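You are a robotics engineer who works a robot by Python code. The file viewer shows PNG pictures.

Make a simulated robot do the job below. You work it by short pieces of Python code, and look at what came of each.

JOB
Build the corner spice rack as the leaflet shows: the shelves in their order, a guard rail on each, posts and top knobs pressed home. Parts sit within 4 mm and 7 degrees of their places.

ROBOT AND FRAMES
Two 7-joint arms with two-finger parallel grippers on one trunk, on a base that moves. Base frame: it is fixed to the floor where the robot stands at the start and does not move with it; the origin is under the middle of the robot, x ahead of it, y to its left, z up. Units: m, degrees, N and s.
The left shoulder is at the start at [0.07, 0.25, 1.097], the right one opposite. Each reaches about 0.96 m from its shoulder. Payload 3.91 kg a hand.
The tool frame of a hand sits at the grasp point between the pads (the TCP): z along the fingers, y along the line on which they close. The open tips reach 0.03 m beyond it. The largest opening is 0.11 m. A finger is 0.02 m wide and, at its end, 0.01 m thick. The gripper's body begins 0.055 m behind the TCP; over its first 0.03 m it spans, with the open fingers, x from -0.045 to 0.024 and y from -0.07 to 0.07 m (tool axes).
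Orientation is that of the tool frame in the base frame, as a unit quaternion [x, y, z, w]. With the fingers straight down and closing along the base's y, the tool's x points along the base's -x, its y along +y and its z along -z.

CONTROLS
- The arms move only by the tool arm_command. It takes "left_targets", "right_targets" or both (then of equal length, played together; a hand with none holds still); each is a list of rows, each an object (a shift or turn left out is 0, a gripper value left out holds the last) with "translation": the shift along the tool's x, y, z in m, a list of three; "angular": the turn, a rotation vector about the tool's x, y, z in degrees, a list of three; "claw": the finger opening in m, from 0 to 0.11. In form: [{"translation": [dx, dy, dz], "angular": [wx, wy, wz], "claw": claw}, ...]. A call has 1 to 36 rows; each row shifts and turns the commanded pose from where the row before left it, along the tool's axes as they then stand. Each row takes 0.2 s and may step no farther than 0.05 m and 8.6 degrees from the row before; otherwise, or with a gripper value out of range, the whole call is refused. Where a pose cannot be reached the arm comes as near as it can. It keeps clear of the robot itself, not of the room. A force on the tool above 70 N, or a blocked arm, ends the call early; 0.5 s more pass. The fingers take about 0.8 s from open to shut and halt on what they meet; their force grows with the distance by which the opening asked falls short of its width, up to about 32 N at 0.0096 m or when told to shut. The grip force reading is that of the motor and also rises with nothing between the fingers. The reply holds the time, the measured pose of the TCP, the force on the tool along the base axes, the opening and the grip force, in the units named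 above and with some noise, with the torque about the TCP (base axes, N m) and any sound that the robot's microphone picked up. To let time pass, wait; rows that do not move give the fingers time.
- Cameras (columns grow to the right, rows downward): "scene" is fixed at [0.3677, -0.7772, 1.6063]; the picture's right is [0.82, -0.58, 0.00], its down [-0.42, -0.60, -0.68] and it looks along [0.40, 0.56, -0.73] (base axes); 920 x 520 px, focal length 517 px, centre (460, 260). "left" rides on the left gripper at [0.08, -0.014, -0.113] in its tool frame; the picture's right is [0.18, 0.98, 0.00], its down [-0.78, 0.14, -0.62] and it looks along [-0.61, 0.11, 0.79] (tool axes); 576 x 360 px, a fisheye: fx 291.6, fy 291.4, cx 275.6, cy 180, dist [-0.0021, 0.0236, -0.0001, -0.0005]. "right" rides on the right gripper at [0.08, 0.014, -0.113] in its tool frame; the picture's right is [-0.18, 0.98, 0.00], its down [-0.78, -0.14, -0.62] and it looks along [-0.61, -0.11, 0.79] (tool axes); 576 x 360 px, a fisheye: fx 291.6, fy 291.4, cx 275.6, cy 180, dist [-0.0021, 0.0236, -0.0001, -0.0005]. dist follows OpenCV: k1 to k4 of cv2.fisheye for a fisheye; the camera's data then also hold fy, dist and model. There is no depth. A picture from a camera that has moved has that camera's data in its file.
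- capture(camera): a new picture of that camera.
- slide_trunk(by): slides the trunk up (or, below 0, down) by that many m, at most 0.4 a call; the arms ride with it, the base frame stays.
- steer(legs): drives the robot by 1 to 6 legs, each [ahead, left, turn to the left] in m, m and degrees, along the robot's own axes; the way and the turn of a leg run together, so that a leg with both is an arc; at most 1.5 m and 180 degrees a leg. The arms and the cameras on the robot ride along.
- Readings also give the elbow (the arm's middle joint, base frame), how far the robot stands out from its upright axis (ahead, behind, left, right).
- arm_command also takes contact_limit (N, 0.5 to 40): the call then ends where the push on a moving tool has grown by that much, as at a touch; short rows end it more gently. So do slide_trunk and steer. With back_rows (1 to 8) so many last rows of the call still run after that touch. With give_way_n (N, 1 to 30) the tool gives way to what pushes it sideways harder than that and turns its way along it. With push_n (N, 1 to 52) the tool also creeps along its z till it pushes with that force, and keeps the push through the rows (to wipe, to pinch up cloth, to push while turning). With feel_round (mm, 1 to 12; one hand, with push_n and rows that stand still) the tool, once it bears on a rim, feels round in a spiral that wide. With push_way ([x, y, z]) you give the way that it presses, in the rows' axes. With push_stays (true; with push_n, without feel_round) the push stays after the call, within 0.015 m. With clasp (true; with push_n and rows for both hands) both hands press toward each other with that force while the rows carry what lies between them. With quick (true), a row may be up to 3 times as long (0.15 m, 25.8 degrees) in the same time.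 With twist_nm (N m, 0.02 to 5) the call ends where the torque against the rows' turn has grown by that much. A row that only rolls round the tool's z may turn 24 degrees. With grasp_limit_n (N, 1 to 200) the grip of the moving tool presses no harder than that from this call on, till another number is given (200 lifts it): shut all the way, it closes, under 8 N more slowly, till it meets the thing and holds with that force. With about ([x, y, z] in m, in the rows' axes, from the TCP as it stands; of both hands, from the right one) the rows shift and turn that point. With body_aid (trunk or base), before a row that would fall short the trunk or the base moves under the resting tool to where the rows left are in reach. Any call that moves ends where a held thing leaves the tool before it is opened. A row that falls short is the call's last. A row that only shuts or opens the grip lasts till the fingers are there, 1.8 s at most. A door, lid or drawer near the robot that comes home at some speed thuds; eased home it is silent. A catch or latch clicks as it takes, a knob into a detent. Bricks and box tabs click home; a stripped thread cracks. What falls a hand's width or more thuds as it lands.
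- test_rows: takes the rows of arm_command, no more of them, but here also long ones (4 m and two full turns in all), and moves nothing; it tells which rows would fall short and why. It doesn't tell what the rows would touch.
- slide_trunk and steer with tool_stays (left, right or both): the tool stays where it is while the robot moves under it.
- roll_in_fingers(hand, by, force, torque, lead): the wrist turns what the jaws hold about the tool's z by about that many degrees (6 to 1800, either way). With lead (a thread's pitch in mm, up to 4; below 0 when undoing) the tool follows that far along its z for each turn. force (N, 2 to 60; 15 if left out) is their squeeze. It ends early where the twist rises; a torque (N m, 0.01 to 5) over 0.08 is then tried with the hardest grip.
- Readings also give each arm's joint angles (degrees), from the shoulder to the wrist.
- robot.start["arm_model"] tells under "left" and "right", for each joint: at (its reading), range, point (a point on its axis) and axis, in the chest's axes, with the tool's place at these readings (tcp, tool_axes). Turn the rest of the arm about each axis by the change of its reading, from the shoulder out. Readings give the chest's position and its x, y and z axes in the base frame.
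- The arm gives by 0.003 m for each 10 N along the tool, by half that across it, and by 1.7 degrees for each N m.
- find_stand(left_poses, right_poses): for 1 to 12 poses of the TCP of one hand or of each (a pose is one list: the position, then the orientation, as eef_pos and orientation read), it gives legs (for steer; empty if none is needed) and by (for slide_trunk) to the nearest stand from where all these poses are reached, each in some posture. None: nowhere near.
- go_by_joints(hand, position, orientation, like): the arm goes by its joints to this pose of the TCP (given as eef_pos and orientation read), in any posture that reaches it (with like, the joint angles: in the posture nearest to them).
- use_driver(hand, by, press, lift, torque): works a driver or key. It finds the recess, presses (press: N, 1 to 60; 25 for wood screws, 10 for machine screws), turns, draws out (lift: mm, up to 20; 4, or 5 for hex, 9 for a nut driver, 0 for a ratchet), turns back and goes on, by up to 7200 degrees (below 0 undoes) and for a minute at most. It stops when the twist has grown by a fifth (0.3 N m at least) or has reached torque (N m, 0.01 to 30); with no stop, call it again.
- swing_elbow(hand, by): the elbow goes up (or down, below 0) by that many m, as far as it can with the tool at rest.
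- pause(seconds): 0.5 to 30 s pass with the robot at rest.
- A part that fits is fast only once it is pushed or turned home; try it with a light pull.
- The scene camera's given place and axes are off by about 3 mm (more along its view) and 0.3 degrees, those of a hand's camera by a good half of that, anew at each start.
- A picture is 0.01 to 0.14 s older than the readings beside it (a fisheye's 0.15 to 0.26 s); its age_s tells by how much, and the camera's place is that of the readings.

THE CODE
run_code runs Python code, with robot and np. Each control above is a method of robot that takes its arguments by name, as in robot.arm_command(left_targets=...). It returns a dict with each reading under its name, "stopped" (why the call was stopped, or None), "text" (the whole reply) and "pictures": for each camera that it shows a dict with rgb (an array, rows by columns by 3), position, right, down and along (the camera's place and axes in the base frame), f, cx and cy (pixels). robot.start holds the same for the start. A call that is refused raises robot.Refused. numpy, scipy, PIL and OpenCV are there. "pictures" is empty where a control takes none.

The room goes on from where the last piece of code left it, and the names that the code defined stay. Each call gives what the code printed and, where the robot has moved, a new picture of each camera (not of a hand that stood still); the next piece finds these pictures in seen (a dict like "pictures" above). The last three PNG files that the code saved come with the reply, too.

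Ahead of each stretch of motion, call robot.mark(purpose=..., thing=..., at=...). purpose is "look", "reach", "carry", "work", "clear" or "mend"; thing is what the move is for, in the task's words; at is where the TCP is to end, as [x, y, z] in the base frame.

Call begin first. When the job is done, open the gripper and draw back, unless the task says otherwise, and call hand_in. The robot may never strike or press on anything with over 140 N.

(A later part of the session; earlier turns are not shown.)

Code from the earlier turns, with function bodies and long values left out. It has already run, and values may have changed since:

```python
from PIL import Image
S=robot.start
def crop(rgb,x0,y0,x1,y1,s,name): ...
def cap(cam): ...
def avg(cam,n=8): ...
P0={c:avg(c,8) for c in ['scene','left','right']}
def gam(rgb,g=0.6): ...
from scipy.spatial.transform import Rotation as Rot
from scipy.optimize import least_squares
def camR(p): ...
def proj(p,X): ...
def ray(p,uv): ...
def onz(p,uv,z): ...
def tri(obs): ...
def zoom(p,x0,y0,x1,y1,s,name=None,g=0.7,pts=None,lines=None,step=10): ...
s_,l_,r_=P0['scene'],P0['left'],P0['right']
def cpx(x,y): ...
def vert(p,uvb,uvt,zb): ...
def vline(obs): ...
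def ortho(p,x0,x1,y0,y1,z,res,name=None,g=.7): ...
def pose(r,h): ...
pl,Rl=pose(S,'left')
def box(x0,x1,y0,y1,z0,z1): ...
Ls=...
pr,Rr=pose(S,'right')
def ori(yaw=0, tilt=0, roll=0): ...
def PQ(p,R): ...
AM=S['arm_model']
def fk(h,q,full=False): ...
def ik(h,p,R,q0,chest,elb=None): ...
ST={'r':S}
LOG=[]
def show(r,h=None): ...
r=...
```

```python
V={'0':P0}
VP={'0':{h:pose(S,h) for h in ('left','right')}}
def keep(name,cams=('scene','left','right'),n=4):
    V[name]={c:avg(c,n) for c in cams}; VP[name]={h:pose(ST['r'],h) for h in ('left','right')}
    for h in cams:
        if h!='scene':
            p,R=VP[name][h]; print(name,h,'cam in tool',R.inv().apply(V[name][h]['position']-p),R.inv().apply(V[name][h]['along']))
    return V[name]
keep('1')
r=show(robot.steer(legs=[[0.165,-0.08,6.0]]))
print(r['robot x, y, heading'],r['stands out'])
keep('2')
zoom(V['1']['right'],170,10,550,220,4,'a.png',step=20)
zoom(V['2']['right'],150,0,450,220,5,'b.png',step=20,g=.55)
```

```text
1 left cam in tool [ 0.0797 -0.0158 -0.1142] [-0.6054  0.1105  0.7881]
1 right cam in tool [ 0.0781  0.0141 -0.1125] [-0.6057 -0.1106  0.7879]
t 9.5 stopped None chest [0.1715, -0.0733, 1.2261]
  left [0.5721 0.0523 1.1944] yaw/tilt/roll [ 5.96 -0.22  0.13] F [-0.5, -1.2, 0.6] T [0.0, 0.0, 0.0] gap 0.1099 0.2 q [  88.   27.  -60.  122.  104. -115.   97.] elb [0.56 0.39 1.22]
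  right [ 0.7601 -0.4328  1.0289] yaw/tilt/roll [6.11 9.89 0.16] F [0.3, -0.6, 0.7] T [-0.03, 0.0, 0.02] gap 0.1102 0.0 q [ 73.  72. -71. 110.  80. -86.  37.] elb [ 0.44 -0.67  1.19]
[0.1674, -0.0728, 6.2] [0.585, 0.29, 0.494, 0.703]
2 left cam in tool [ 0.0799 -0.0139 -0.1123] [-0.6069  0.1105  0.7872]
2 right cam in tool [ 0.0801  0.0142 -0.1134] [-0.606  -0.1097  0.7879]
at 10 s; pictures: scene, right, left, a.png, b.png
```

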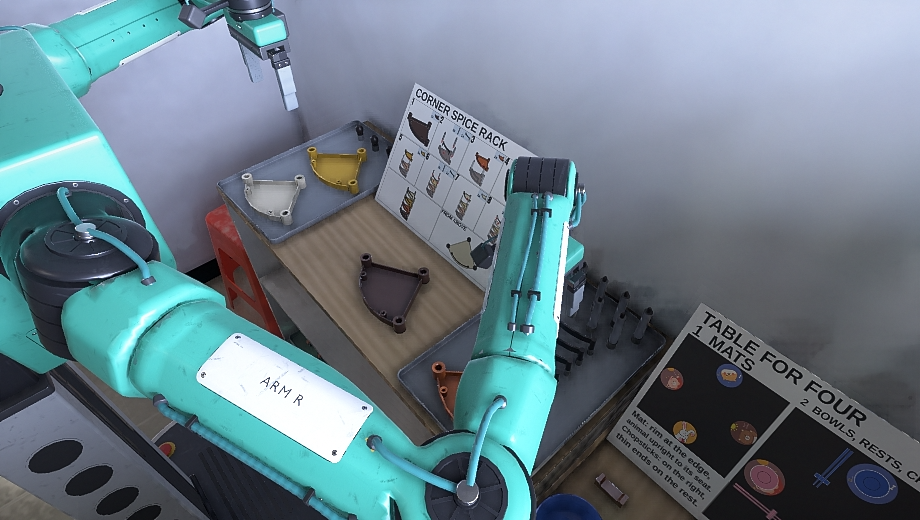

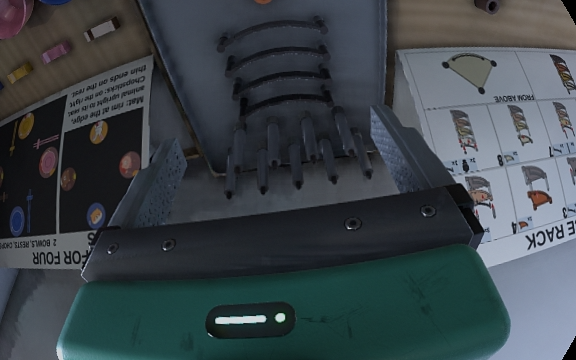

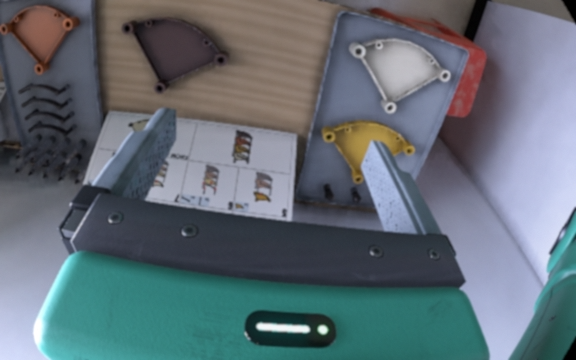

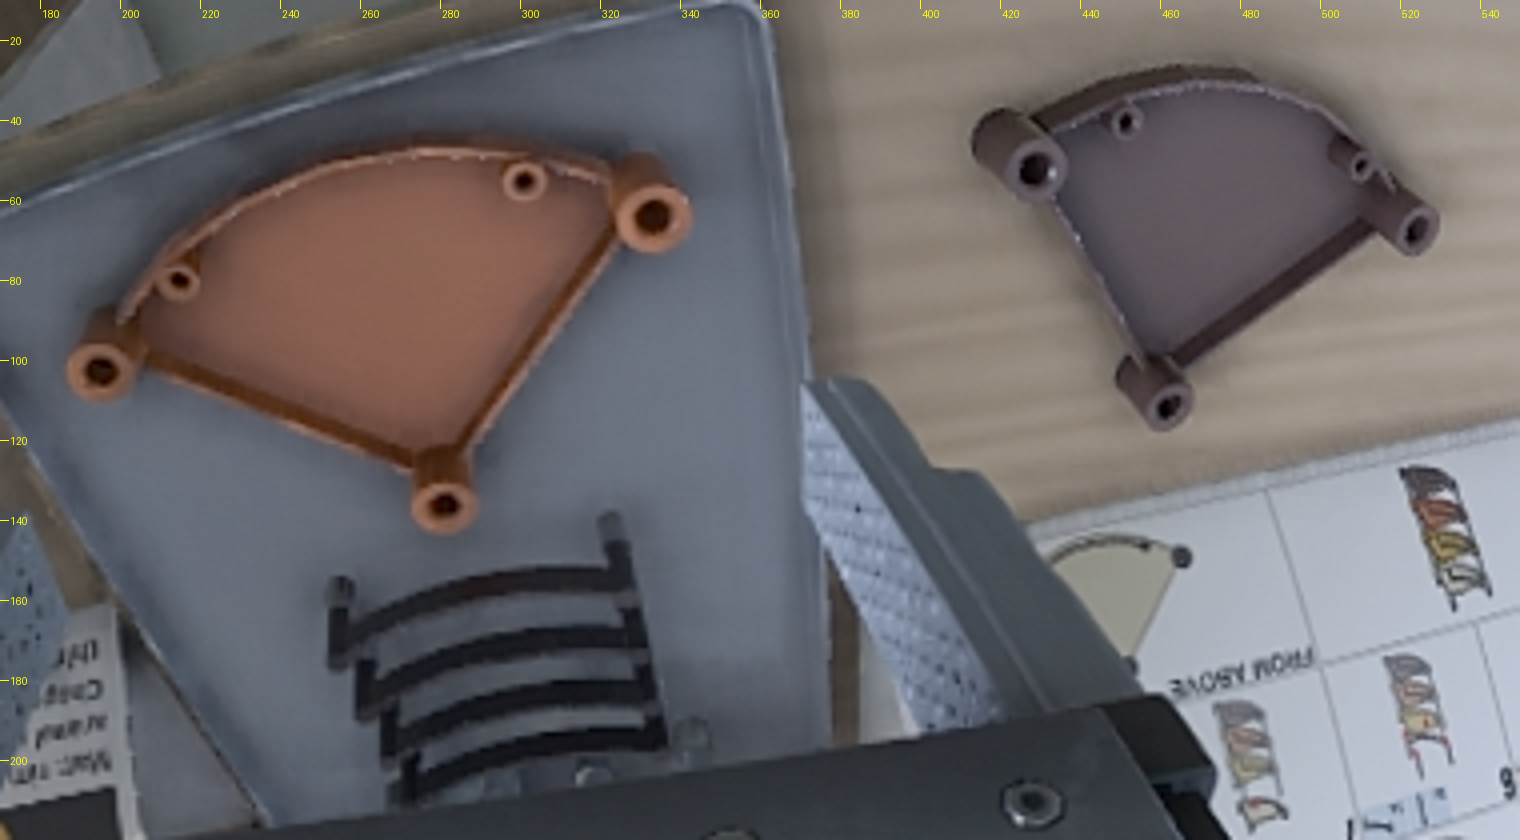

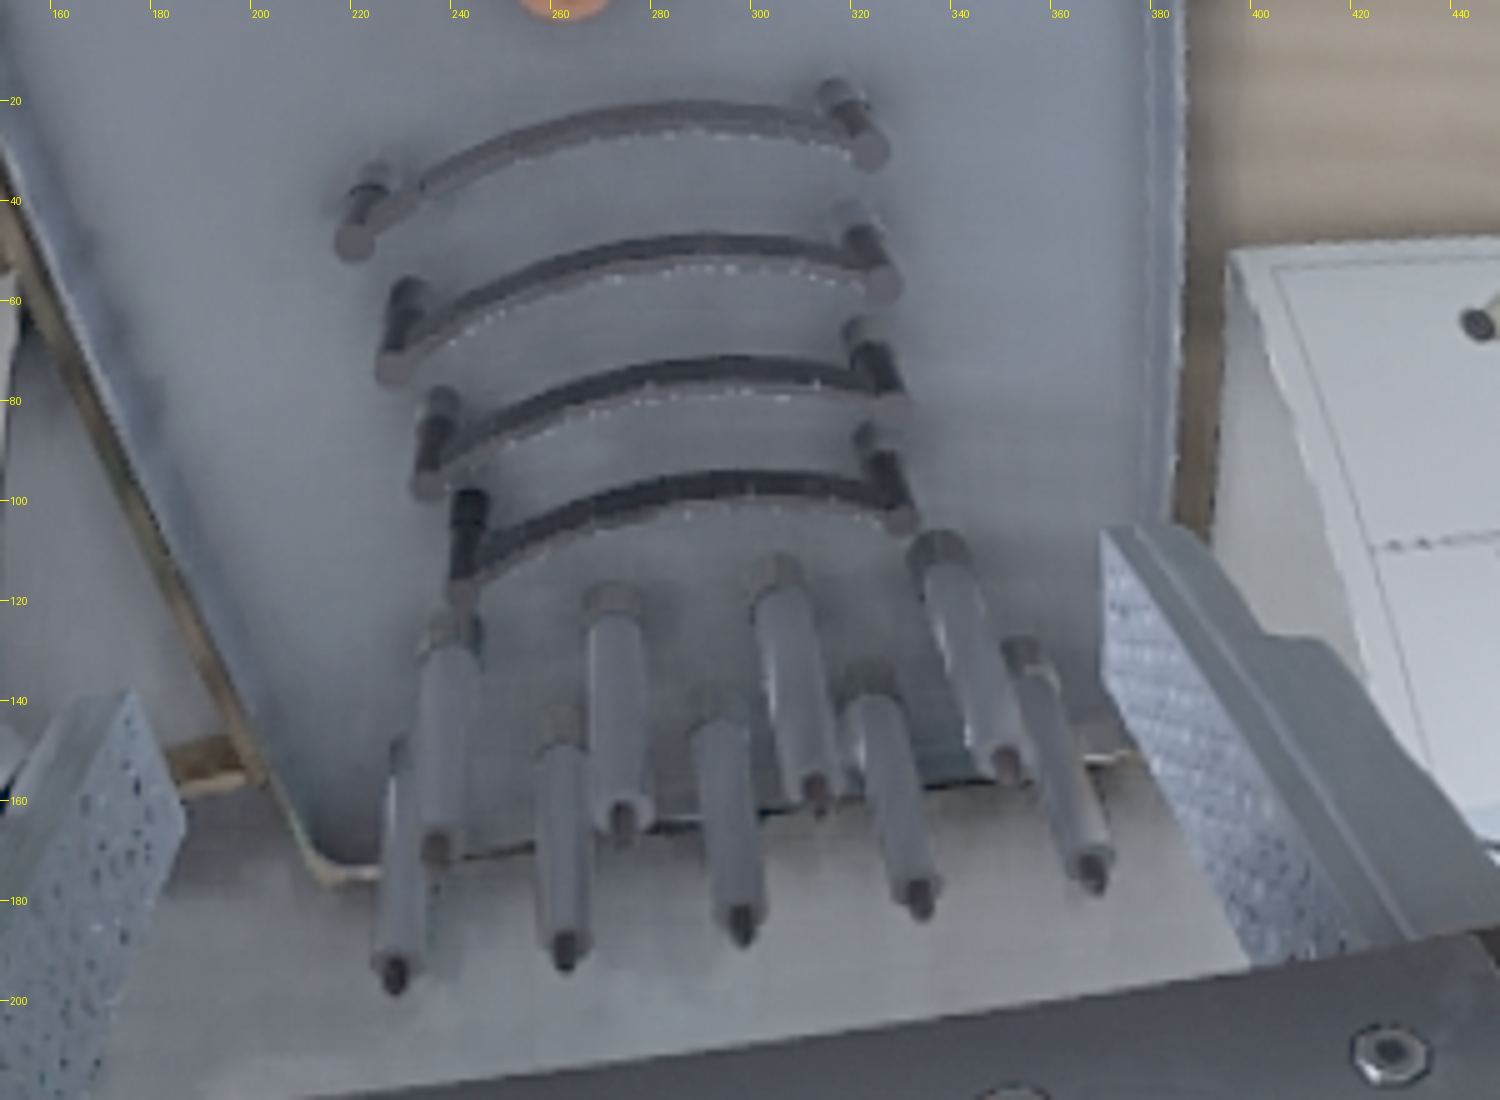

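```python
for k in V:
    for h in ('left','right'): print(k,h,V[k][h]['position'],V[k][h]['along'],V[k][h]['right'])
for h in ('left','right'): print(seen[h]['position'],seen[h]['along'])
for i in range(3): print(cap('right')['position'])
def c1(x,y): return (170+x/4,10+y/4)
def c2(x,y): return (150+x/5,y/5)
r1=V['1']['right']; r2=V['2']['right']
sc_pts={'bL':(345+226/11,240+188/11),'bC':(345+861/11,240+348/11),'bR':(345+592/11,240+887/11),'b1':(345+203/11,240+372/11),'b2':(345+421/11,240+800/11),
'oL':(438.5,367.4),'oC':(513.1,371.5),'oR':(514,444.4),'o1':(443.7,390),'o2':(489.3,437.6)}
r1_pts={'bL':c1(1415,229),'bC':c1(1168,406),'bR':c1(1034,171),'b1':c1(1360,166),'b2':c1(1126,121),'oL':c1(653,216),'oC':c1(444,505),'oR':c1(101,371),'o1':c1(524,180),'o2':c1(179,280)}
for k in sc_pts: print(k,tri([(s_,sc_pts[k]),(r1,r1_pts[k])]))
tips_s={'f0':(895,513),'f1':(737,404),'f2':(589,296),'f3':(449,186),'k0':(1083,477),'k1':(923,365),'k2':(771,257),'k3':(627,156),'k4':(490,60)}
tips_r={'f0':(436,863),'f1':(624,840),'f2':(820,812),'f3':(1011,783),'k0':(395,991),'k1':(566,967),'k2':(744,942),'k3':(923,916),'k4':(1098,891)}
for k in tips_s: print(k,tri([(s_,cpx(*tips_s[k])),(r2,c2(*tips_r[k]))]))
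rs={'r0R':(430,935),'r0L':(103,630),'r1R':(518,855),'r1L':(192,562),'r2R':(605,770),'r2L':(277,497),'r3R':(688,700),'r3L':(360,433)}
rr={'r0R':(354,243),'r0L':(870,151),'r1R':(392,369),'r1L':(882,285),'r2R':(428,486),'r2L':(893,406),'r3R':(461,592),'r3L':(902,519)}
for k in rs: print(k,tri([(s_,cpx(*rs[k])),(r2,c2(*rr[k]))]))
zoom(V['2']['left'],0,0,250,110,6,'a.png',step=20)
zoom(V['2']['left'],310,25,470,215,6,'b.png',step=20,g=1)
zoom(V['1']['scene'],230,135,380,235,9,'c.png',step=10,g=1)
```

```text
0 left [0.337  0.0658 1.1771] [ 0.6048  0.1107 -0.7886] [-0.1779  0.9841  0.0018]
0 right [ 0.3387 -0.3365  1.1428] [ 0.6045 -0.1075 -0.7894] [0.1774 0.9841 0.0019]
1 left [0.3367 0.0653 1.3081] [ 0.604   0.1109 -0.7891] [-0.1781  0.9841  0.002 ]
1 right [ 0.4531 -0.4074  1.1262] [ 0.7318 -0.1077 -0.6729] [0.1754 0.9839 0.0332]
2 left [0.4945 0.03   1.307 ] [ 0.5889  0.1743 -0.7893] [-0.2813  0.9596  0.002 ]
2 right [ 0.6608 -0.4294  1.1269] [ 0.7396 -0.0292 -0.6724] [0.0698 0.997  0.0335]
[0.4945 0.03   1.307 ] [ 0.5889  0.1743 -0.7893]
[ 0.6608 -0.4294  1.1269] [ 0.7396 -0.0292 -0.6724]
[ 0.6608 -0.4294  1.1269]
[ 0.6608 -0.4294  1.1269]
[ 0.6608 -0.4294  1.1269]
bL (array([ 0.6563, -0.0043,  0.7643]), [array([0.6, 0.3]), array([ 0.77, -0.26])])
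bC (array([ 0.7301, -0.1305,  0.7806]), [array([0.53, 1.  ]), array([1.35, 0.42])])
bR (array([ 0.6173, -0.2179,  0.79  ]), [array([-0.03,  1.09]), array([1.21, 1.02])])
b1 (array([ 0.6312, -0.0392,  0.7559]), [array([0.61, 0.39]), array([ 0.88, -0.22])])
b2 (array([ 0.6067, -0.1725,  0.7738]), [array([0.14, 1.32]), array([1.59, 1.05])])
oL (array([ 0.62  , -0.352 ,  0.7956]), [array([-0.53,  1.18]), array([0.98, 1.53])])
oC (array([ 0.7254, -0.4352,  0.7933]), [array([-0.32,  1.21]), array([0.95, 1.16])])
oR (array([ 0.6414, -0.5394,  0.7934]), [array([-0.6,  1. ]), array([0.65, 1.16])])
o1 (array([ 0.6051, -0.3903,  0.7872]), [array([-0.58,  0.94]), array([0.7 , 1.33])])
o2 (array([ 0.6179, -0.505 ,  0.7865]), [array([-0.66,  0.98]), array([0.64, 1.26])])
f0 (array([ 0.9263, -0.488 ,  0.87  ]), [array([-0.36,  0.8 ]), array([0.45, 1.13])])
f1 (array([ 0.9195, -0.4398,  0.8719]), [array([-0.06,  0.17]), array([0.11, 0.24])])
f2 (array([ 0.9139, -0.3909,  0.8725]), [array([-0.04,  0.13]), array([0.1 , 0.18])])
f3 (array([ 0.9066, -0.3431,  0.8758]), [array([-0.14,  0.87]), array([0.75, 1.14])])
k0 (array([ 0.9742, -0.5081,  0.8713]), [array([-0.16,  0.46]), array([0.28, 0.56])])
k1 (array([ 0.9687, -0.459 ,  0.8714]), [array([-0.14,  0.51]), array([0.34, 0.62])])
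k2 (array([ 0.9632, -0.4098,  0.8719]), [array([-0.12,  0.64]), array([0.49, 0.76])])
k3 (array([ 0.9579, -0.3607,  0.8719]), [array([-0.05,  0.69]), array([0.61, 0.78])])
k4 (array([ 0.9528, -0.3116,  0.872 ]), [array([0.07, 0.69]), array([0.72, 0.69])])
r0R (array([ 0.7794, -0.4887,  0.8125]), [array([ 0.61, -0.35]), array([ 0.13, -1.06])])
r0L (array([ 0.7645, -0.3749,  0.8232]), [array([-0.01,  0.  ]), array([-0.01,  0.02])])
r1R (array([ 0.8122, -0.485 ,  0.8144]), [array([ 0.48, -0.36]), array([ 0.02, -0.88])])
r1L (array([ 0.7968, -0.3721,  0.8244]), [array([-0.19,  0.1 ]), array([-0.08,  0.34])])
r2R (array([ 0.8445, -0.481 ,  0.8185]), [array([ 0.01, -0.01]), array([-0.  , -0.03])])
r2L (array([ 0.8295, -0.3684,  0.8236]), [array([-0.37,  0.29]), array([-0.04,  0.75])])
r3R (array([ 0.878 , -0.4776,  0.8177]), [array([ 0.02, -0.03]), array([-0.01, -0.05])])
r3L (array([ 0.8634, -0.3643,  0.8222]), [array([-0.39,  0.46]), array([0.12, 0.91])])
at 10 s; pictures: a.png, b.png, c.png
```

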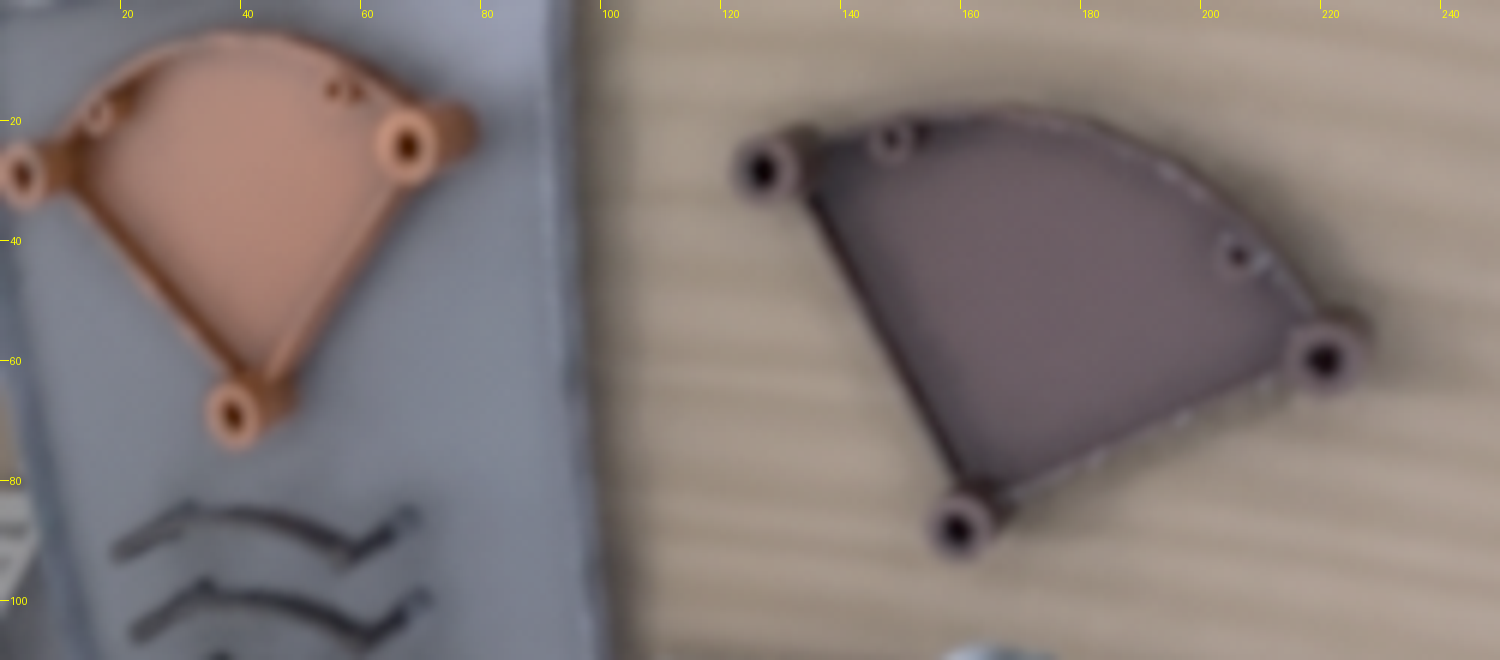

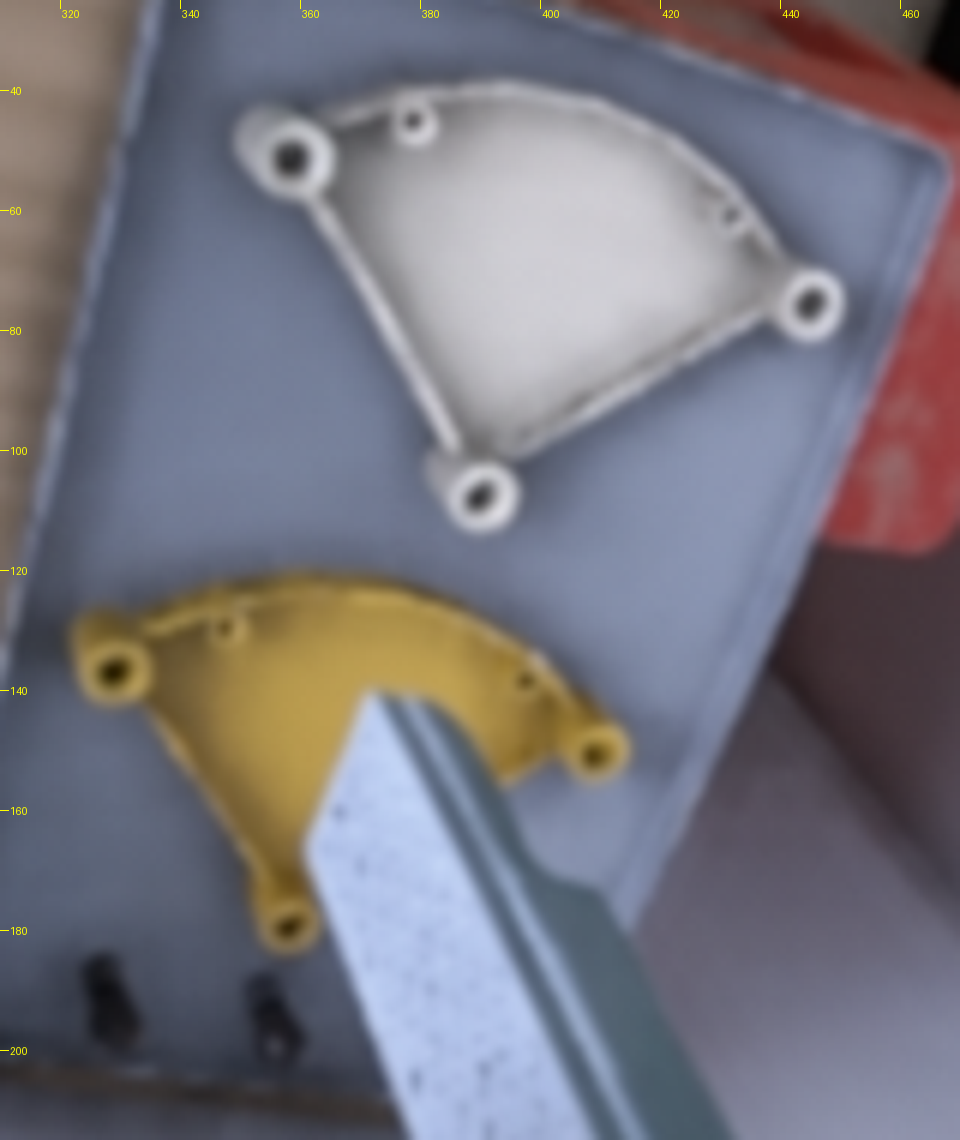

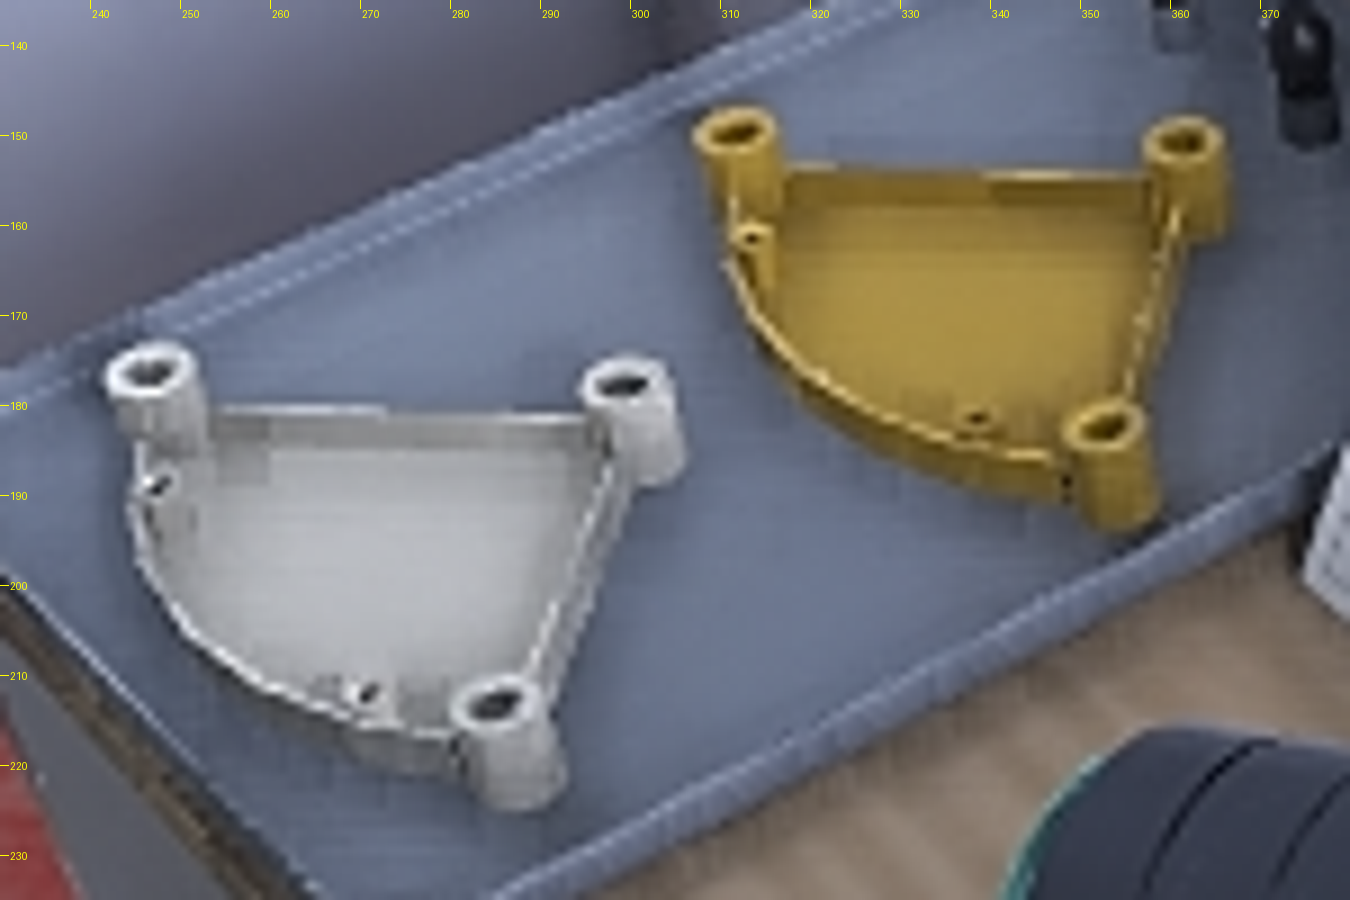

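```python
OBS=[] # (view,cam,name,uv,sigma)
def add(v,c,d,f=None,sg=.4):
    for k,uv in d.items(): OBS.append((v,c,k,np.array(f(*uv) if f else uv,float),sg))
add('0','scene',sc_pts,sg=.25); add('1','right',r1_pts,sg=.35)
add('0','scene',tips_s,cpx,.7); add('2','right',tips_r,c2,.6)
add('0','scene',rs,cpx,.7); add('2','right',rr,c2,.4)
add('1','scene',{'wL':(150,373),'wC':(625,384),'wR':(495,704),'w1':(157,486),'w2':(368,693),'yL':(735,133),'yC':(1183,143),'yR':(1104,426),'y1':(752,238),'y2':(977,418)},lambda x,y:(230+x/9,135+y/9),.25)
add('2','left',{'oR':(22,176),'oL':(407,146),'oC':(233,416),'bR':(764,170),'bL':(1324,360),'bC':(958,529),'b2':(891,139),'b1':(1239,256)},lambda x,y:(x/6,y/6),.35)
add('2','left',{'wR':(292,159),'wL':(811,305),'wC':(481,497),'w2':(414,122),'w1':(731,216),'yR':(114,672),'yL':(595,755),'yC':(289,927),'y2':(225,628),'y1':(527,681)},lambda x,y:(310+x/6,25+y/6),.35)
f25=lambda x,y:(x/2.5,y/2.5)
add('0','left',{'bL':(474,431),'bR':(227,367),'oL':(89,356),'oC':(57,447),'wL':(1095,394),'wR':(839,377),'w2':(898,349)},f25,.5)
add('0','right',{'bL':(1191,413),'bR':(952,418),'oL':(744,459),'oR':(471,521),'o1':(677,441),'o2':(507,483)},f25,.5)
add('0','right',{'yR':(550.1,187.3),'yC':(564.3,205.9)},None,.5)
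G0=dict(bx=.728,by=-.132,ba=-8.5,ox=.728,oy=-.433,oa=6.2,yx=.828,yy=.335,ya=6.2,wx=.64,wy=.31,wa=6.2,zb=.787,zo=.791,Rs=.135,rx=-.1125,ry=.0585,rz=-.01,
 px=.926,py=-.488,pa=6.2,ps=.05,pd=.045,pz=.871,gx=.772,gy=-.432,gs=.034,gz=.82)
GK=list(G0)
def rot2(a,v): c,s=np.cos(np.radians(a)),np.sin(np.radians(a)); return np.array([c*v[0]-s*v[1],s*v[0]+c*v[1]])
def shelf_local(g,k):
    q=g['Rs']/2**.5
    return np.array({'C':(0,0,0),'L':(-q,q,0),'R':(-q,-q,0),'1':(g['rx'],g['ry'],g['rz']),'2':(g['rx'],-g['ry'],g['rz'])}[k])
def point(g,n):
    if n[0] in 'boyw':
        l=shelf_local(g,n[1]); s=n[0]
        return np.r_[np.array([g[s+'x'],g[s+'y']])+rot2(g[s+'a'],l),(g['zb'] if s=='b' else g['zo'])+l[2]]
    if n[0] in 'fk':
        i=int(n[1]); l=(0,i*g['ps']) if n[0]=='f' else (g['pd'],(i-.5)*g['ps'])
        return np.r_[np.array([g['px'],g['py']])+rot2(g['pa'],l),g['pz'] if len(n)==2 else g['pz'+n[2]]]
    if n[0]=='r':
        l=(int(n[1])*g['gs'],g['ry']*{'L':1,'R':-1,'M':0}[n[2]])
        return np.r_[np.array([g['gx'],g['gy']])+rot2(g['pa'],l),g['gz']]
CAL={c:np.zeros(6) for c in ('scene','left','right')}
def fix(p,c,cal=None):
    d=(cal or CAL)[c]; R=camR(p); q=dict(p); q['position']=p['position']+R@d[:3]
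    R2=R@Rot.from_rotvec(d[3:]).as_matrix(); q['right'],q['down'],q['along']=R2.T; return q
EXTRA=[]
def BA(verbose=True):
    global G,CAL
    GK=list(G0); cs=['scene','left','right']
    def un(x): return dict(zip(GK,x[:len(GK)])),{c:x[len(GK)+6*i:len(GK)+6*i+6] for i,c in enumerate(cs)}
    def f(x):
        g,cal=un(x); e=[]; cache={}
        for v,c,n,uv,sg in OBS:
            if (v,c) not in cache: cache[v,c]=fix(V[v][c],c,cal)
            e+=list((proj(cache[v,c],point(g,n))[0]-uv)/sg)
        for c in cs:
            k=1 if c=='scene' else .6
            e+=list(cal[c][:3]/(np.array([.003,.003,.005])*k))+list(cal[c][3:]/(np.radians(.3)*k))
        for fn in EXTRA: e+=list(np.atleast_1d(fn(g,cal)))
        return np.array(e)
    s=least_squares(f,np.r_[[G0[k] for k in GK],np.zeros(18)],x_scale='jac',loss='soft_l1',f_scale=1.5)
    G,CAL=un(s.x); sd=np.sqrt(np.diag(np.linalg.pinv(s.jac.T@s.jac)))
    print('rms',np.sqrt(np.mean(s.fun**2)))
    print(', '.join(f'{k}={G[k]:.4f}±{sd[i]:.4f}' for i,k in enumerate(GK)))
    for i,c in enumerate(cs): print(c,CAL[c][:3]*1000,np.degrees(CAL[c][3:]),'sd',np.round(sd[len(GK)+6*i:][:3]*1000,2),np.round(np.degrees(sd[len(GK)+6*i+3:][:3]),2))
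    for i,o in enumerate(OBS):
        e=s.fun[2*i:2*i+2]
        if np.abs(e).max()>2.2: print(o[:3],e*o[4])
BA()
```

```text
rms 0.6713694969489763
bx=0.7288±0.0019, by=-0.1355±0.0014, ba=-8.1396±0.1354, ox=0.7306±0.0020, oy=-0.4358±0.0015, oa=6.4797±0.1292, yx=0.8235±0.0019, yy=0.3251±0.0016, ya=7.9692±0.1971, wx=0.6395±0.0018, wy=0.3116±0.0015, wa=7.8593±0.1675, zb=0.7844±0.0021, zo=0.7888±0.0021, Rs=0.1352±0.0003, rx=-0.1150±0.0003, ry=0.0586±0.0002, rz=-0.0079±0.0004, px=0.9326±0.0024, py=-0.4887±0.0015, pa=6.3411±0.1583, ps=0.0499±0.0003, pd=0.0467±0.0007, pz=0.8668±0.0024, gx=0.7785±0.0019, gy=-0.4308±0.0014, gs=0.0339±0.0002, gz=0.8103±0.0023
scene [ 0.6926 -1.029  -2.9001] [-0.1823  0.0878 -0.3268] sd [2.12 2.08 2.09] [0.1  0.09 0.09]
left [ 1.1969 -2.5731  2.6877] [-0.1106 -0.1168 -0.1181] sd [1.45 1.9  1.93] [0.13 0.09 0.08]
right [0.0664 2.4262 2.7332] [ 0.036   0.1768 -0.1166] sd [1.43 1.8  1.8 ] [0.13 0.09 0.08]
('0', 'scene', 'r0R') [ 0.6972 -2.1617]
('0', 'scene', 'r1R') [ 0.7122 -1.7108]
at 10 s; pictures: none, as the robot has not moved
```

```python
MS={'left':[],'right':[]}
for k in V:
    for h in MS:
        p,R=VP[k][h]; MS[h].append((R.inv().apply(V[k][h]['position']-p),R.inv()*Rot.from_matrix(camR(V[k][h]))))
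def mount(h):
    return np.mean([m[0] for m in MS[h]]+[np.array([.08,.014 if h=='right' else -.014,-.113])]*4,0),Rot.concatenate([m[1] for m in MS[h]]).mean()
def toolcam(h,rgb=None):
    t,R=mount(h); q=dict(P0[h]); q['position']=t; q['right'],q['down'],q['along']=R.as_matrix().T
    if rgb is not None: q['rgb']=rgb
    return q
def tcp_of(p,h):
    t,Rm=mount(h); R=Rot.from_matrix(camR(p))*Rm.inv(); return p['position']-R.apply(t),R
print(mount('right')[0],mount('right')[1].as_matrix().T,mount('left')[0],mount('left')[1].as_matrix().T)
for h,n,v in (('right','a.png','1'),('left','b.png','2')):
    tc=fix(toolcam(h),h)
    Ls=[proj(tc,np.array([(.01,y,0),(.01,y,.03),(-.01,y,.03),(-.01,y,0)])) for y in (-.055,.055)]
    print(Ls)
    a=zoom(V[v][h],130,95,210,205,9,lines=Ls); b=zoom(V[v][h],345,95,425,205,9,lines=Ls)
    im=Image.new('RGB',(a.width*2,a.height)); im.paste(a,(0,0)); im.paste(b,(a.width,0)); im.save(n)
```

```text
[ 0.0796  0.0138 -0.1132] [[-0.1779  0.984  -0.0004]
 [-0.7754 -0.1404 -0.6157]
 [-0.6059 -0.1093  0.788 ]] [ 0.0796 -0.0144 -0.1133] [[ 0.18    0.9837  0.0006]
 [-0.7747  0.1422 -0.6161]
 [-0.6061  0.1105  0.7877]]
[array([[162.1377, 162.7754],
       [178.2668, 133.0994],
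       [189.4203, 161.2325],
       [176.6365, 193.3123]]), array([[390.9635, 127.9324],
       [372.6501, 102.0349],
       [372.8373, 133.7188],
       [389.0571, 163.4177]])]
[array([[158.3428, 137.3605],
       [176.8811, 109.6454],
       [176.7981, 140.958 ],
       [160.476 , 172.0741]]), array([[387.3252, 172.8015],
       [371.7331, 141.4758],
       [360.2638, 169.131 ],
       [372.4851, 202.4895]])]
at 10 s; pictures: a.png, b.png
```

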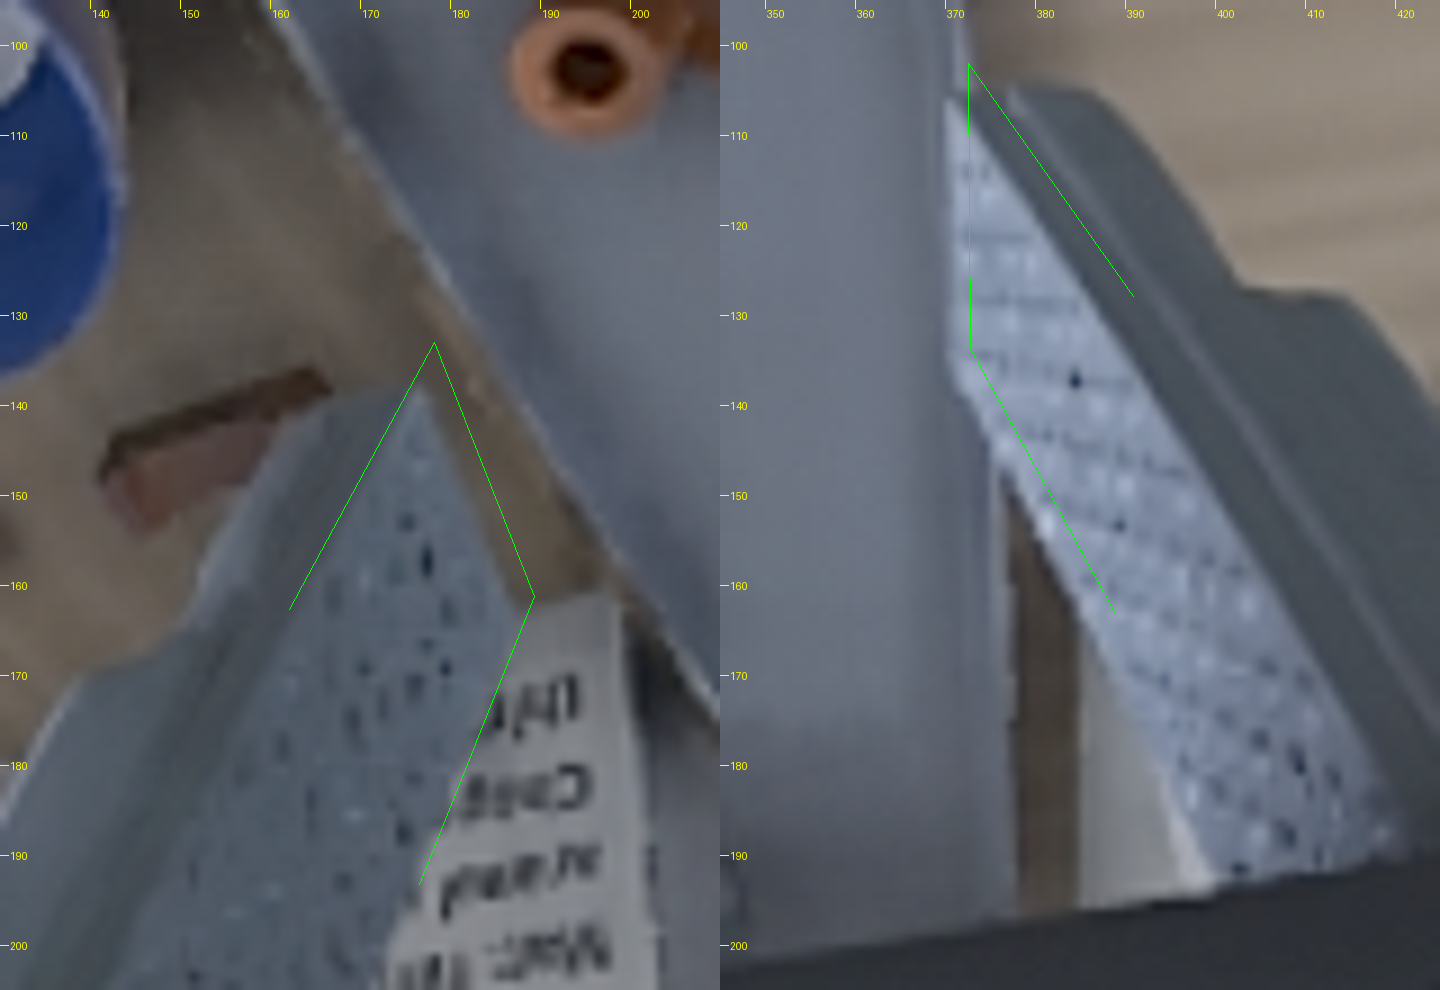

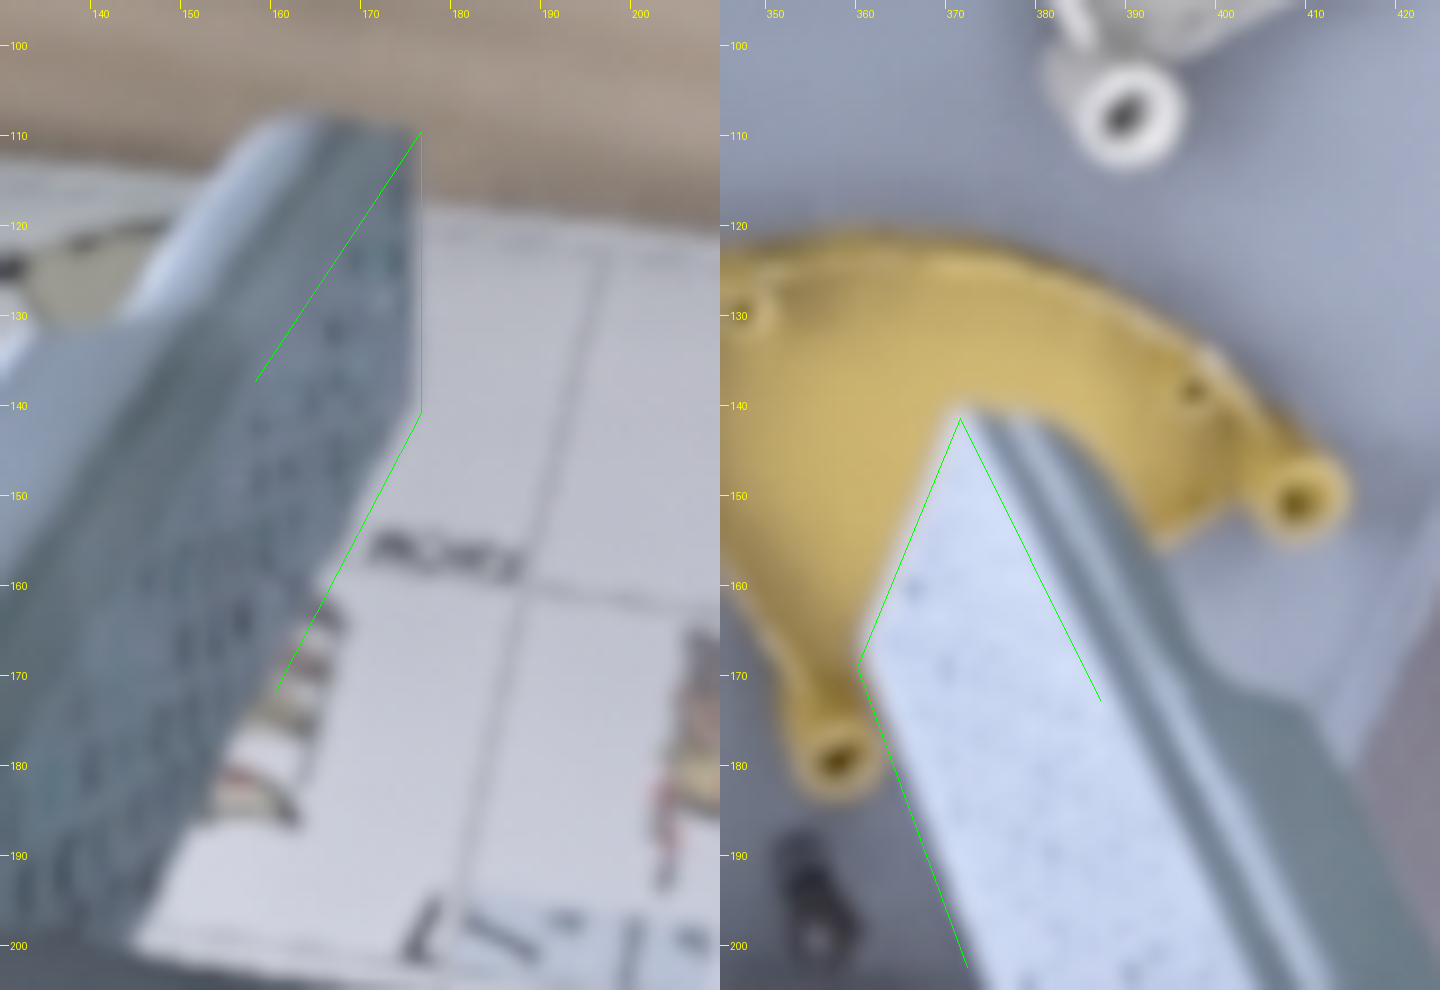

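```python
TIPS={'right':[(176.4,137.7),(187.4,165.2),(370.0,105.2),(370.2,136.8)],'left':[(176.4,109.2),(176.2,140.2),(371.4,139.6),(360,167)]}
G0['tz']=.03
TC={h:toolcam(h) for h in TIPS}
def tipres(g,cal):
    e=[(g['tz']-.03)/.0007]
    for h in TIPS:
        X=np.array([(.01,-.055,g['tz']),(-.01,-.055,g['tz']),(.01,.055,g['tz']),(-.01,.055,g['tz'])])
        e+=list(((proj(fix(TC[h],h,cal),X)-np.array(TIPS[h]))/.4).ravel())
    return e
EXTRA[:]=[tipres]
BA()
from scipy.spatial.transform import Slerp
from scipy.ndimage import gaussian_filter1d
def cur(h):
    return tcp_of(cap(h),h)
def path(start,wps,vmax=.04,wmax=7.5,rnd=.03,n=None):
    """start=(p,R); wps=[(p,R),...] -> list of poses with rounded corners and eased ends"""
    P=np.array([start[0]]+[w[0] for w in wps],float); Rs=Rot.concatenate([start[1]]+[w[1] for w in wps])
    seg=[max(np.linalg.norm(P[i+1]-P[i]),np.degrees((Rs[i].inv()*Rs[i+1]).magnitude())/wmax*vmax,1e-5) for i in range(len(wps))]
    s=np.r_[0,np.cumsum(seg)]; L=s[-1]; sl=Slerp(s,Rs)
    lin=lambda u:np.array([np.interp(u,s,P[:,j]) for j in range(3)])
    def at(u):
        for i in range(1,len(s)-1):
            d=min(rnd,seg[i-1]/2,seg[i]/2)
            if abs(u-s[i])<d:
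                t=(u-s[i]+d)/(2*d); return (1-t)**2*lin(s[i]-d)+2*t*(1-t)*P[i]+t*t*lin(s[i]+d)
        return lin(u)
    def W(n):
        w=np.ones(n)
        for i,k in enumerate((.35,.7)):
            if i<n: w[i]=min(w[i],k); w[n-1-i]=min(w[n-1-i],k)
        return w
    if n is None:
        n=1
        while W(n).sum()*vmax<L: n+=1
    w=W(n); us=np.minimum(np.cumsum(w)/w.sum()*L,L)
    return [(at(u),sl(u)) for u in us]
def rows_of(start,poses,claw=None):
    p,R=start; out=[]
    for i,(q,Q) in enumerate(poses):
        row={'translation':[float(x) for x in R.inv().apply(q-p)],'angular':[float(x) for x in np.degrees((R.inv()*Q).as_rotvec())]}
        c=claw(i,len(poses)) if callable(claw) else claw
        if c is not None: row['claw']=float(c)
        out.append(row); p,R=q,Q
    return out
def note_mount(r):
    for h in MS:
        if h in r.get('pictures',{}):
            p,R=pose(r,h); c=r['pictures'][h]; MS2[h].append((R.inv().apply(c['position']-p),R.inv()*Rot.from_matrix(camR(c))))
MS2={h:list(MS[h]) for h in MS}
def cmd(h,rows,**kw):
    r=robot.arm_command(**{h+'_targets':rows},**kw); note_mount(r); show(r,h)
    p,R=cur(h); print('   tcp(cam)',p); return r
def move(h,wps,claw=None,test=False,vmax=.04,wmax=7.5,rnd=.03,**kw):
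    st=cur(h); rows=rows_of(st,path(st,wps,vmax,wmax,rnd),claw)
    if test: 
        t=robot.test_rows(**{h+'_targets':rows}); print(len(rows),t['text']); return t
    return cmd(h,rows,**kw)
for k in tips_s: print(k,point(G,k))
Rp=ori(6.3,20); f0=point(G,'f0'); g=np.r_[f0[:2],.83]; az=Rp.apply([0,0,1])
move('right',[(g-az*.08,Rp),(g,Rp)],claw=.036,test=True)
k0=point(G,'k0'); g2=np.r_[k0[:2],.83]
move('right',[(g2-az*.08,Rp),(g2,Rp)],claw=.036,test=True)
move('left',[((.60,.22,1.08),ori(-80,30))],test=True)
```

```text
rms 0.7236806264234839
bx=0.7276±0.0007, by=-0.1347±0.0005, ba=-8.3059±0.1257, ox=0.7286±0.0007, oy=-0.4343±0.0005, oa=6.3328±0.1217, yx=0.8237±0.0009, yy=0.3254±0.0010, ya=7.8043±0.1904, wx=0.6399±0.0008, wy=0.3125±0.0009, wa=7.6997±0.1602, zb=0.7850±0.0010, zo=0.7892±0.0010, Rs=0.1350±0.0002, rx=-0.1148±0.0003, ry=0.0586±0.0002, rz=-0.0079±0.0004, px=0.9308±0.0014, py=-0.4873±0.0005, pa=6.1613±0.1482, ps=0.0499±0.0003, pd=0.0467±0.0007, pz=0.8662±0.0015, gx=0.7769±0.0007, gy=-0.4289±0.0004, gs=0.0339±0.0002, gz=0.8097±0.0014, tz=0.0299±0.0006
scene [-2.3877 -1.0213 -1.2938] [-0.1718  0.1674 -0.1879] sd [1.73 1.8  1.26] [0.1  0.09 0.07]
left [ 1.3795 -1.494   2.7544] [-0.0114 -0.1083  0.0679] sd [0.25 0.5  0.61] [0.09 0.07 0.06]
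right [1.5594 0.2255 1.9279] [-0.0516  0.1256  0.0462] sd [0.28 0.53 0.59] [0.11 0.08 0.06]
('0', 'scene', 'r0R') [ 0.6349 -2.2083]
('0', 'scene', 'r1R') [ 0.6678 -1.7636]
('0', 'left', 'wL') [ 1.1217 -0.3267]
('0', 'left', 'wR') [ 1.1242 -0.0425]
f0 [ 0.9308 -0.4873  0.8662]
f1 [ 0.9254 -0.4377  0.8662]
f2 [ 0.9201 -0.3881  0.8662]
f3 [ 0.9147 -0.3384  0.8662]
k0 [ 0.9799 -0.5071  0.8662]
k1 [ 0.9745 -0.4575  0.8662]
k2 [ 0.9692 -0.4079  0.8662]
k3 [ 0.9638 -0.3582  0.8662]
k4 [ 0.9585 -0.3086  0.8662]
9 every row is in reach
10 every row is in reach
14 every row is in reach
at 10 s; pictures: scene
```

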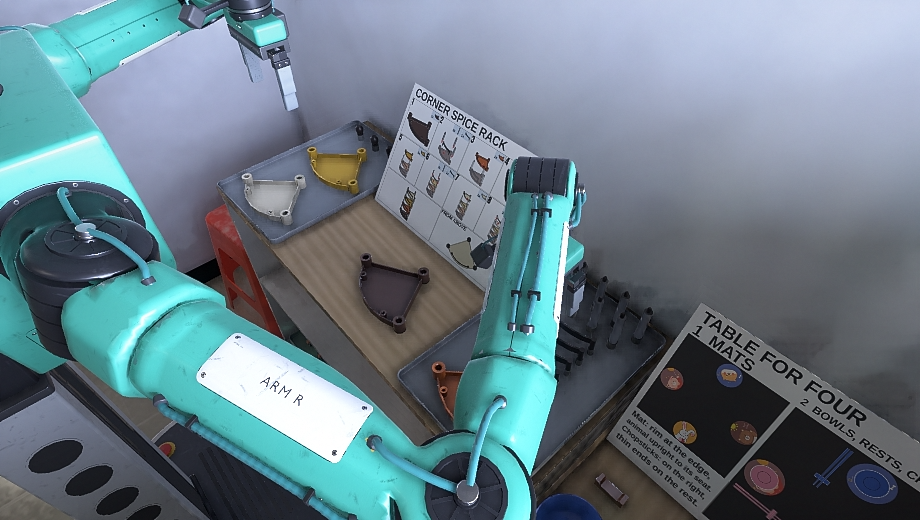

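```python
def move2(lw,rw,lclaw=None,rclaw=None,vmax=.04,wmax=7.5,rnd=.03,test=False,**kw):
    sl,sr=cur('left'),cur('right')
    n=max(len(path(sl,lw,vmax,wmax,rnd)),len(path(sr,rw,vmax,wmax,rnd)))
    L=rows_of(sl,path(sl,lw,vmax,wmax,rnd,n),lclaw); Rr_=rows_of(sr,path(sr,rw,vmax,wmax,rnd,n),rclaw)
    if test:
        t=robot.test_rows(left_targets=L,right_targets=Rr_); print(n,t['text']); return t
    r=robot.arm_command(left_targets=L,right_targets=Rr_,**kw); note_mount(r); show(r); print('   tcp(cam)',cur('left')[0],cur('right')[0]); return r
def F(v,c): return fix(V[v][c],c)
def circ(c,r,n=32,R=None):
    a=np.linspace(0,2*np.pi,n+1); L=np.c_[r*np.cos(a),r*np.sin(a),0*a]
    return np.array(c)+(R.apply(L) if R is not None else L)
print('other leaflet',tri([(F('0','scene'),(608,440)),(F('2','right'),(152,53))]))
robot.mark(purpose='reach',thing='first post',at=[float(x) for x in g])
print('aim',g-az*.065)
r=move2([((.60,.22,1.08),ori(-80,30))],[(g-az*.11,Rp),(g-az*.065,Rp)],rclaw=.036)
keep('3')
c=F('3','right')
zoom(c,170,40,450,250,5,'a.png',g=.55,pts=proj(c,np.array([point(G,k) for k in list(tips_s)+list(rs)])),step=20)
```

```text
other leaflet (array([ 0.8076, -0.6098,  0.7209]), [array([-0.73,  0.43]), array([-0.07,  0.97])])
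aim [ 0.9087 -0.4897  0.8911]
t 13.5 stopped None chest [0.1714, -0.0722, 1.2253]
  left [0.5986 0.221  1.083 ] yaw/tilt/roll [-80.12  30.12   0.2 ] F [-0.1, 0.0, 0.6] T [0.02, 0.0, 0.0] gap 0.1099 0.1 q [ 63.  69. -55. 125. 104. -78. -33.] elb [0.31 0.57 1.16]
  right [ 0.9064 -0.4898  0.8925] yaw/tilt/roll [ 6.41 20.08  0.03] F [0.0, -0.3, 0.0] T [0.0, -0.03, 0.05] gap 0.0362 0.0 q [ 63.  59. -73.  78.  72. -62.  19.] elb [ 0.49 -0.62  1.13]
  >> left joints allow a turn about the tool's z of: [140.0, -200.0] | right joints allow a turn about the tool's z of: [150.0, -190.0]
   tcp(cam) [0.5987 0.2206 1.0822] [ 0.9076 -0.4898  0.8919]
3 left cam in tool [ 0.0797 -0.0146 -0.1123] [-0.6062  0.1116  0.7874]
3 right cam in tool [ 0.0785  0.0138 -0.1124] [-0.6043 -0.11    0.7892]
at 13 s; pictures: scene, right, left, a.png
```

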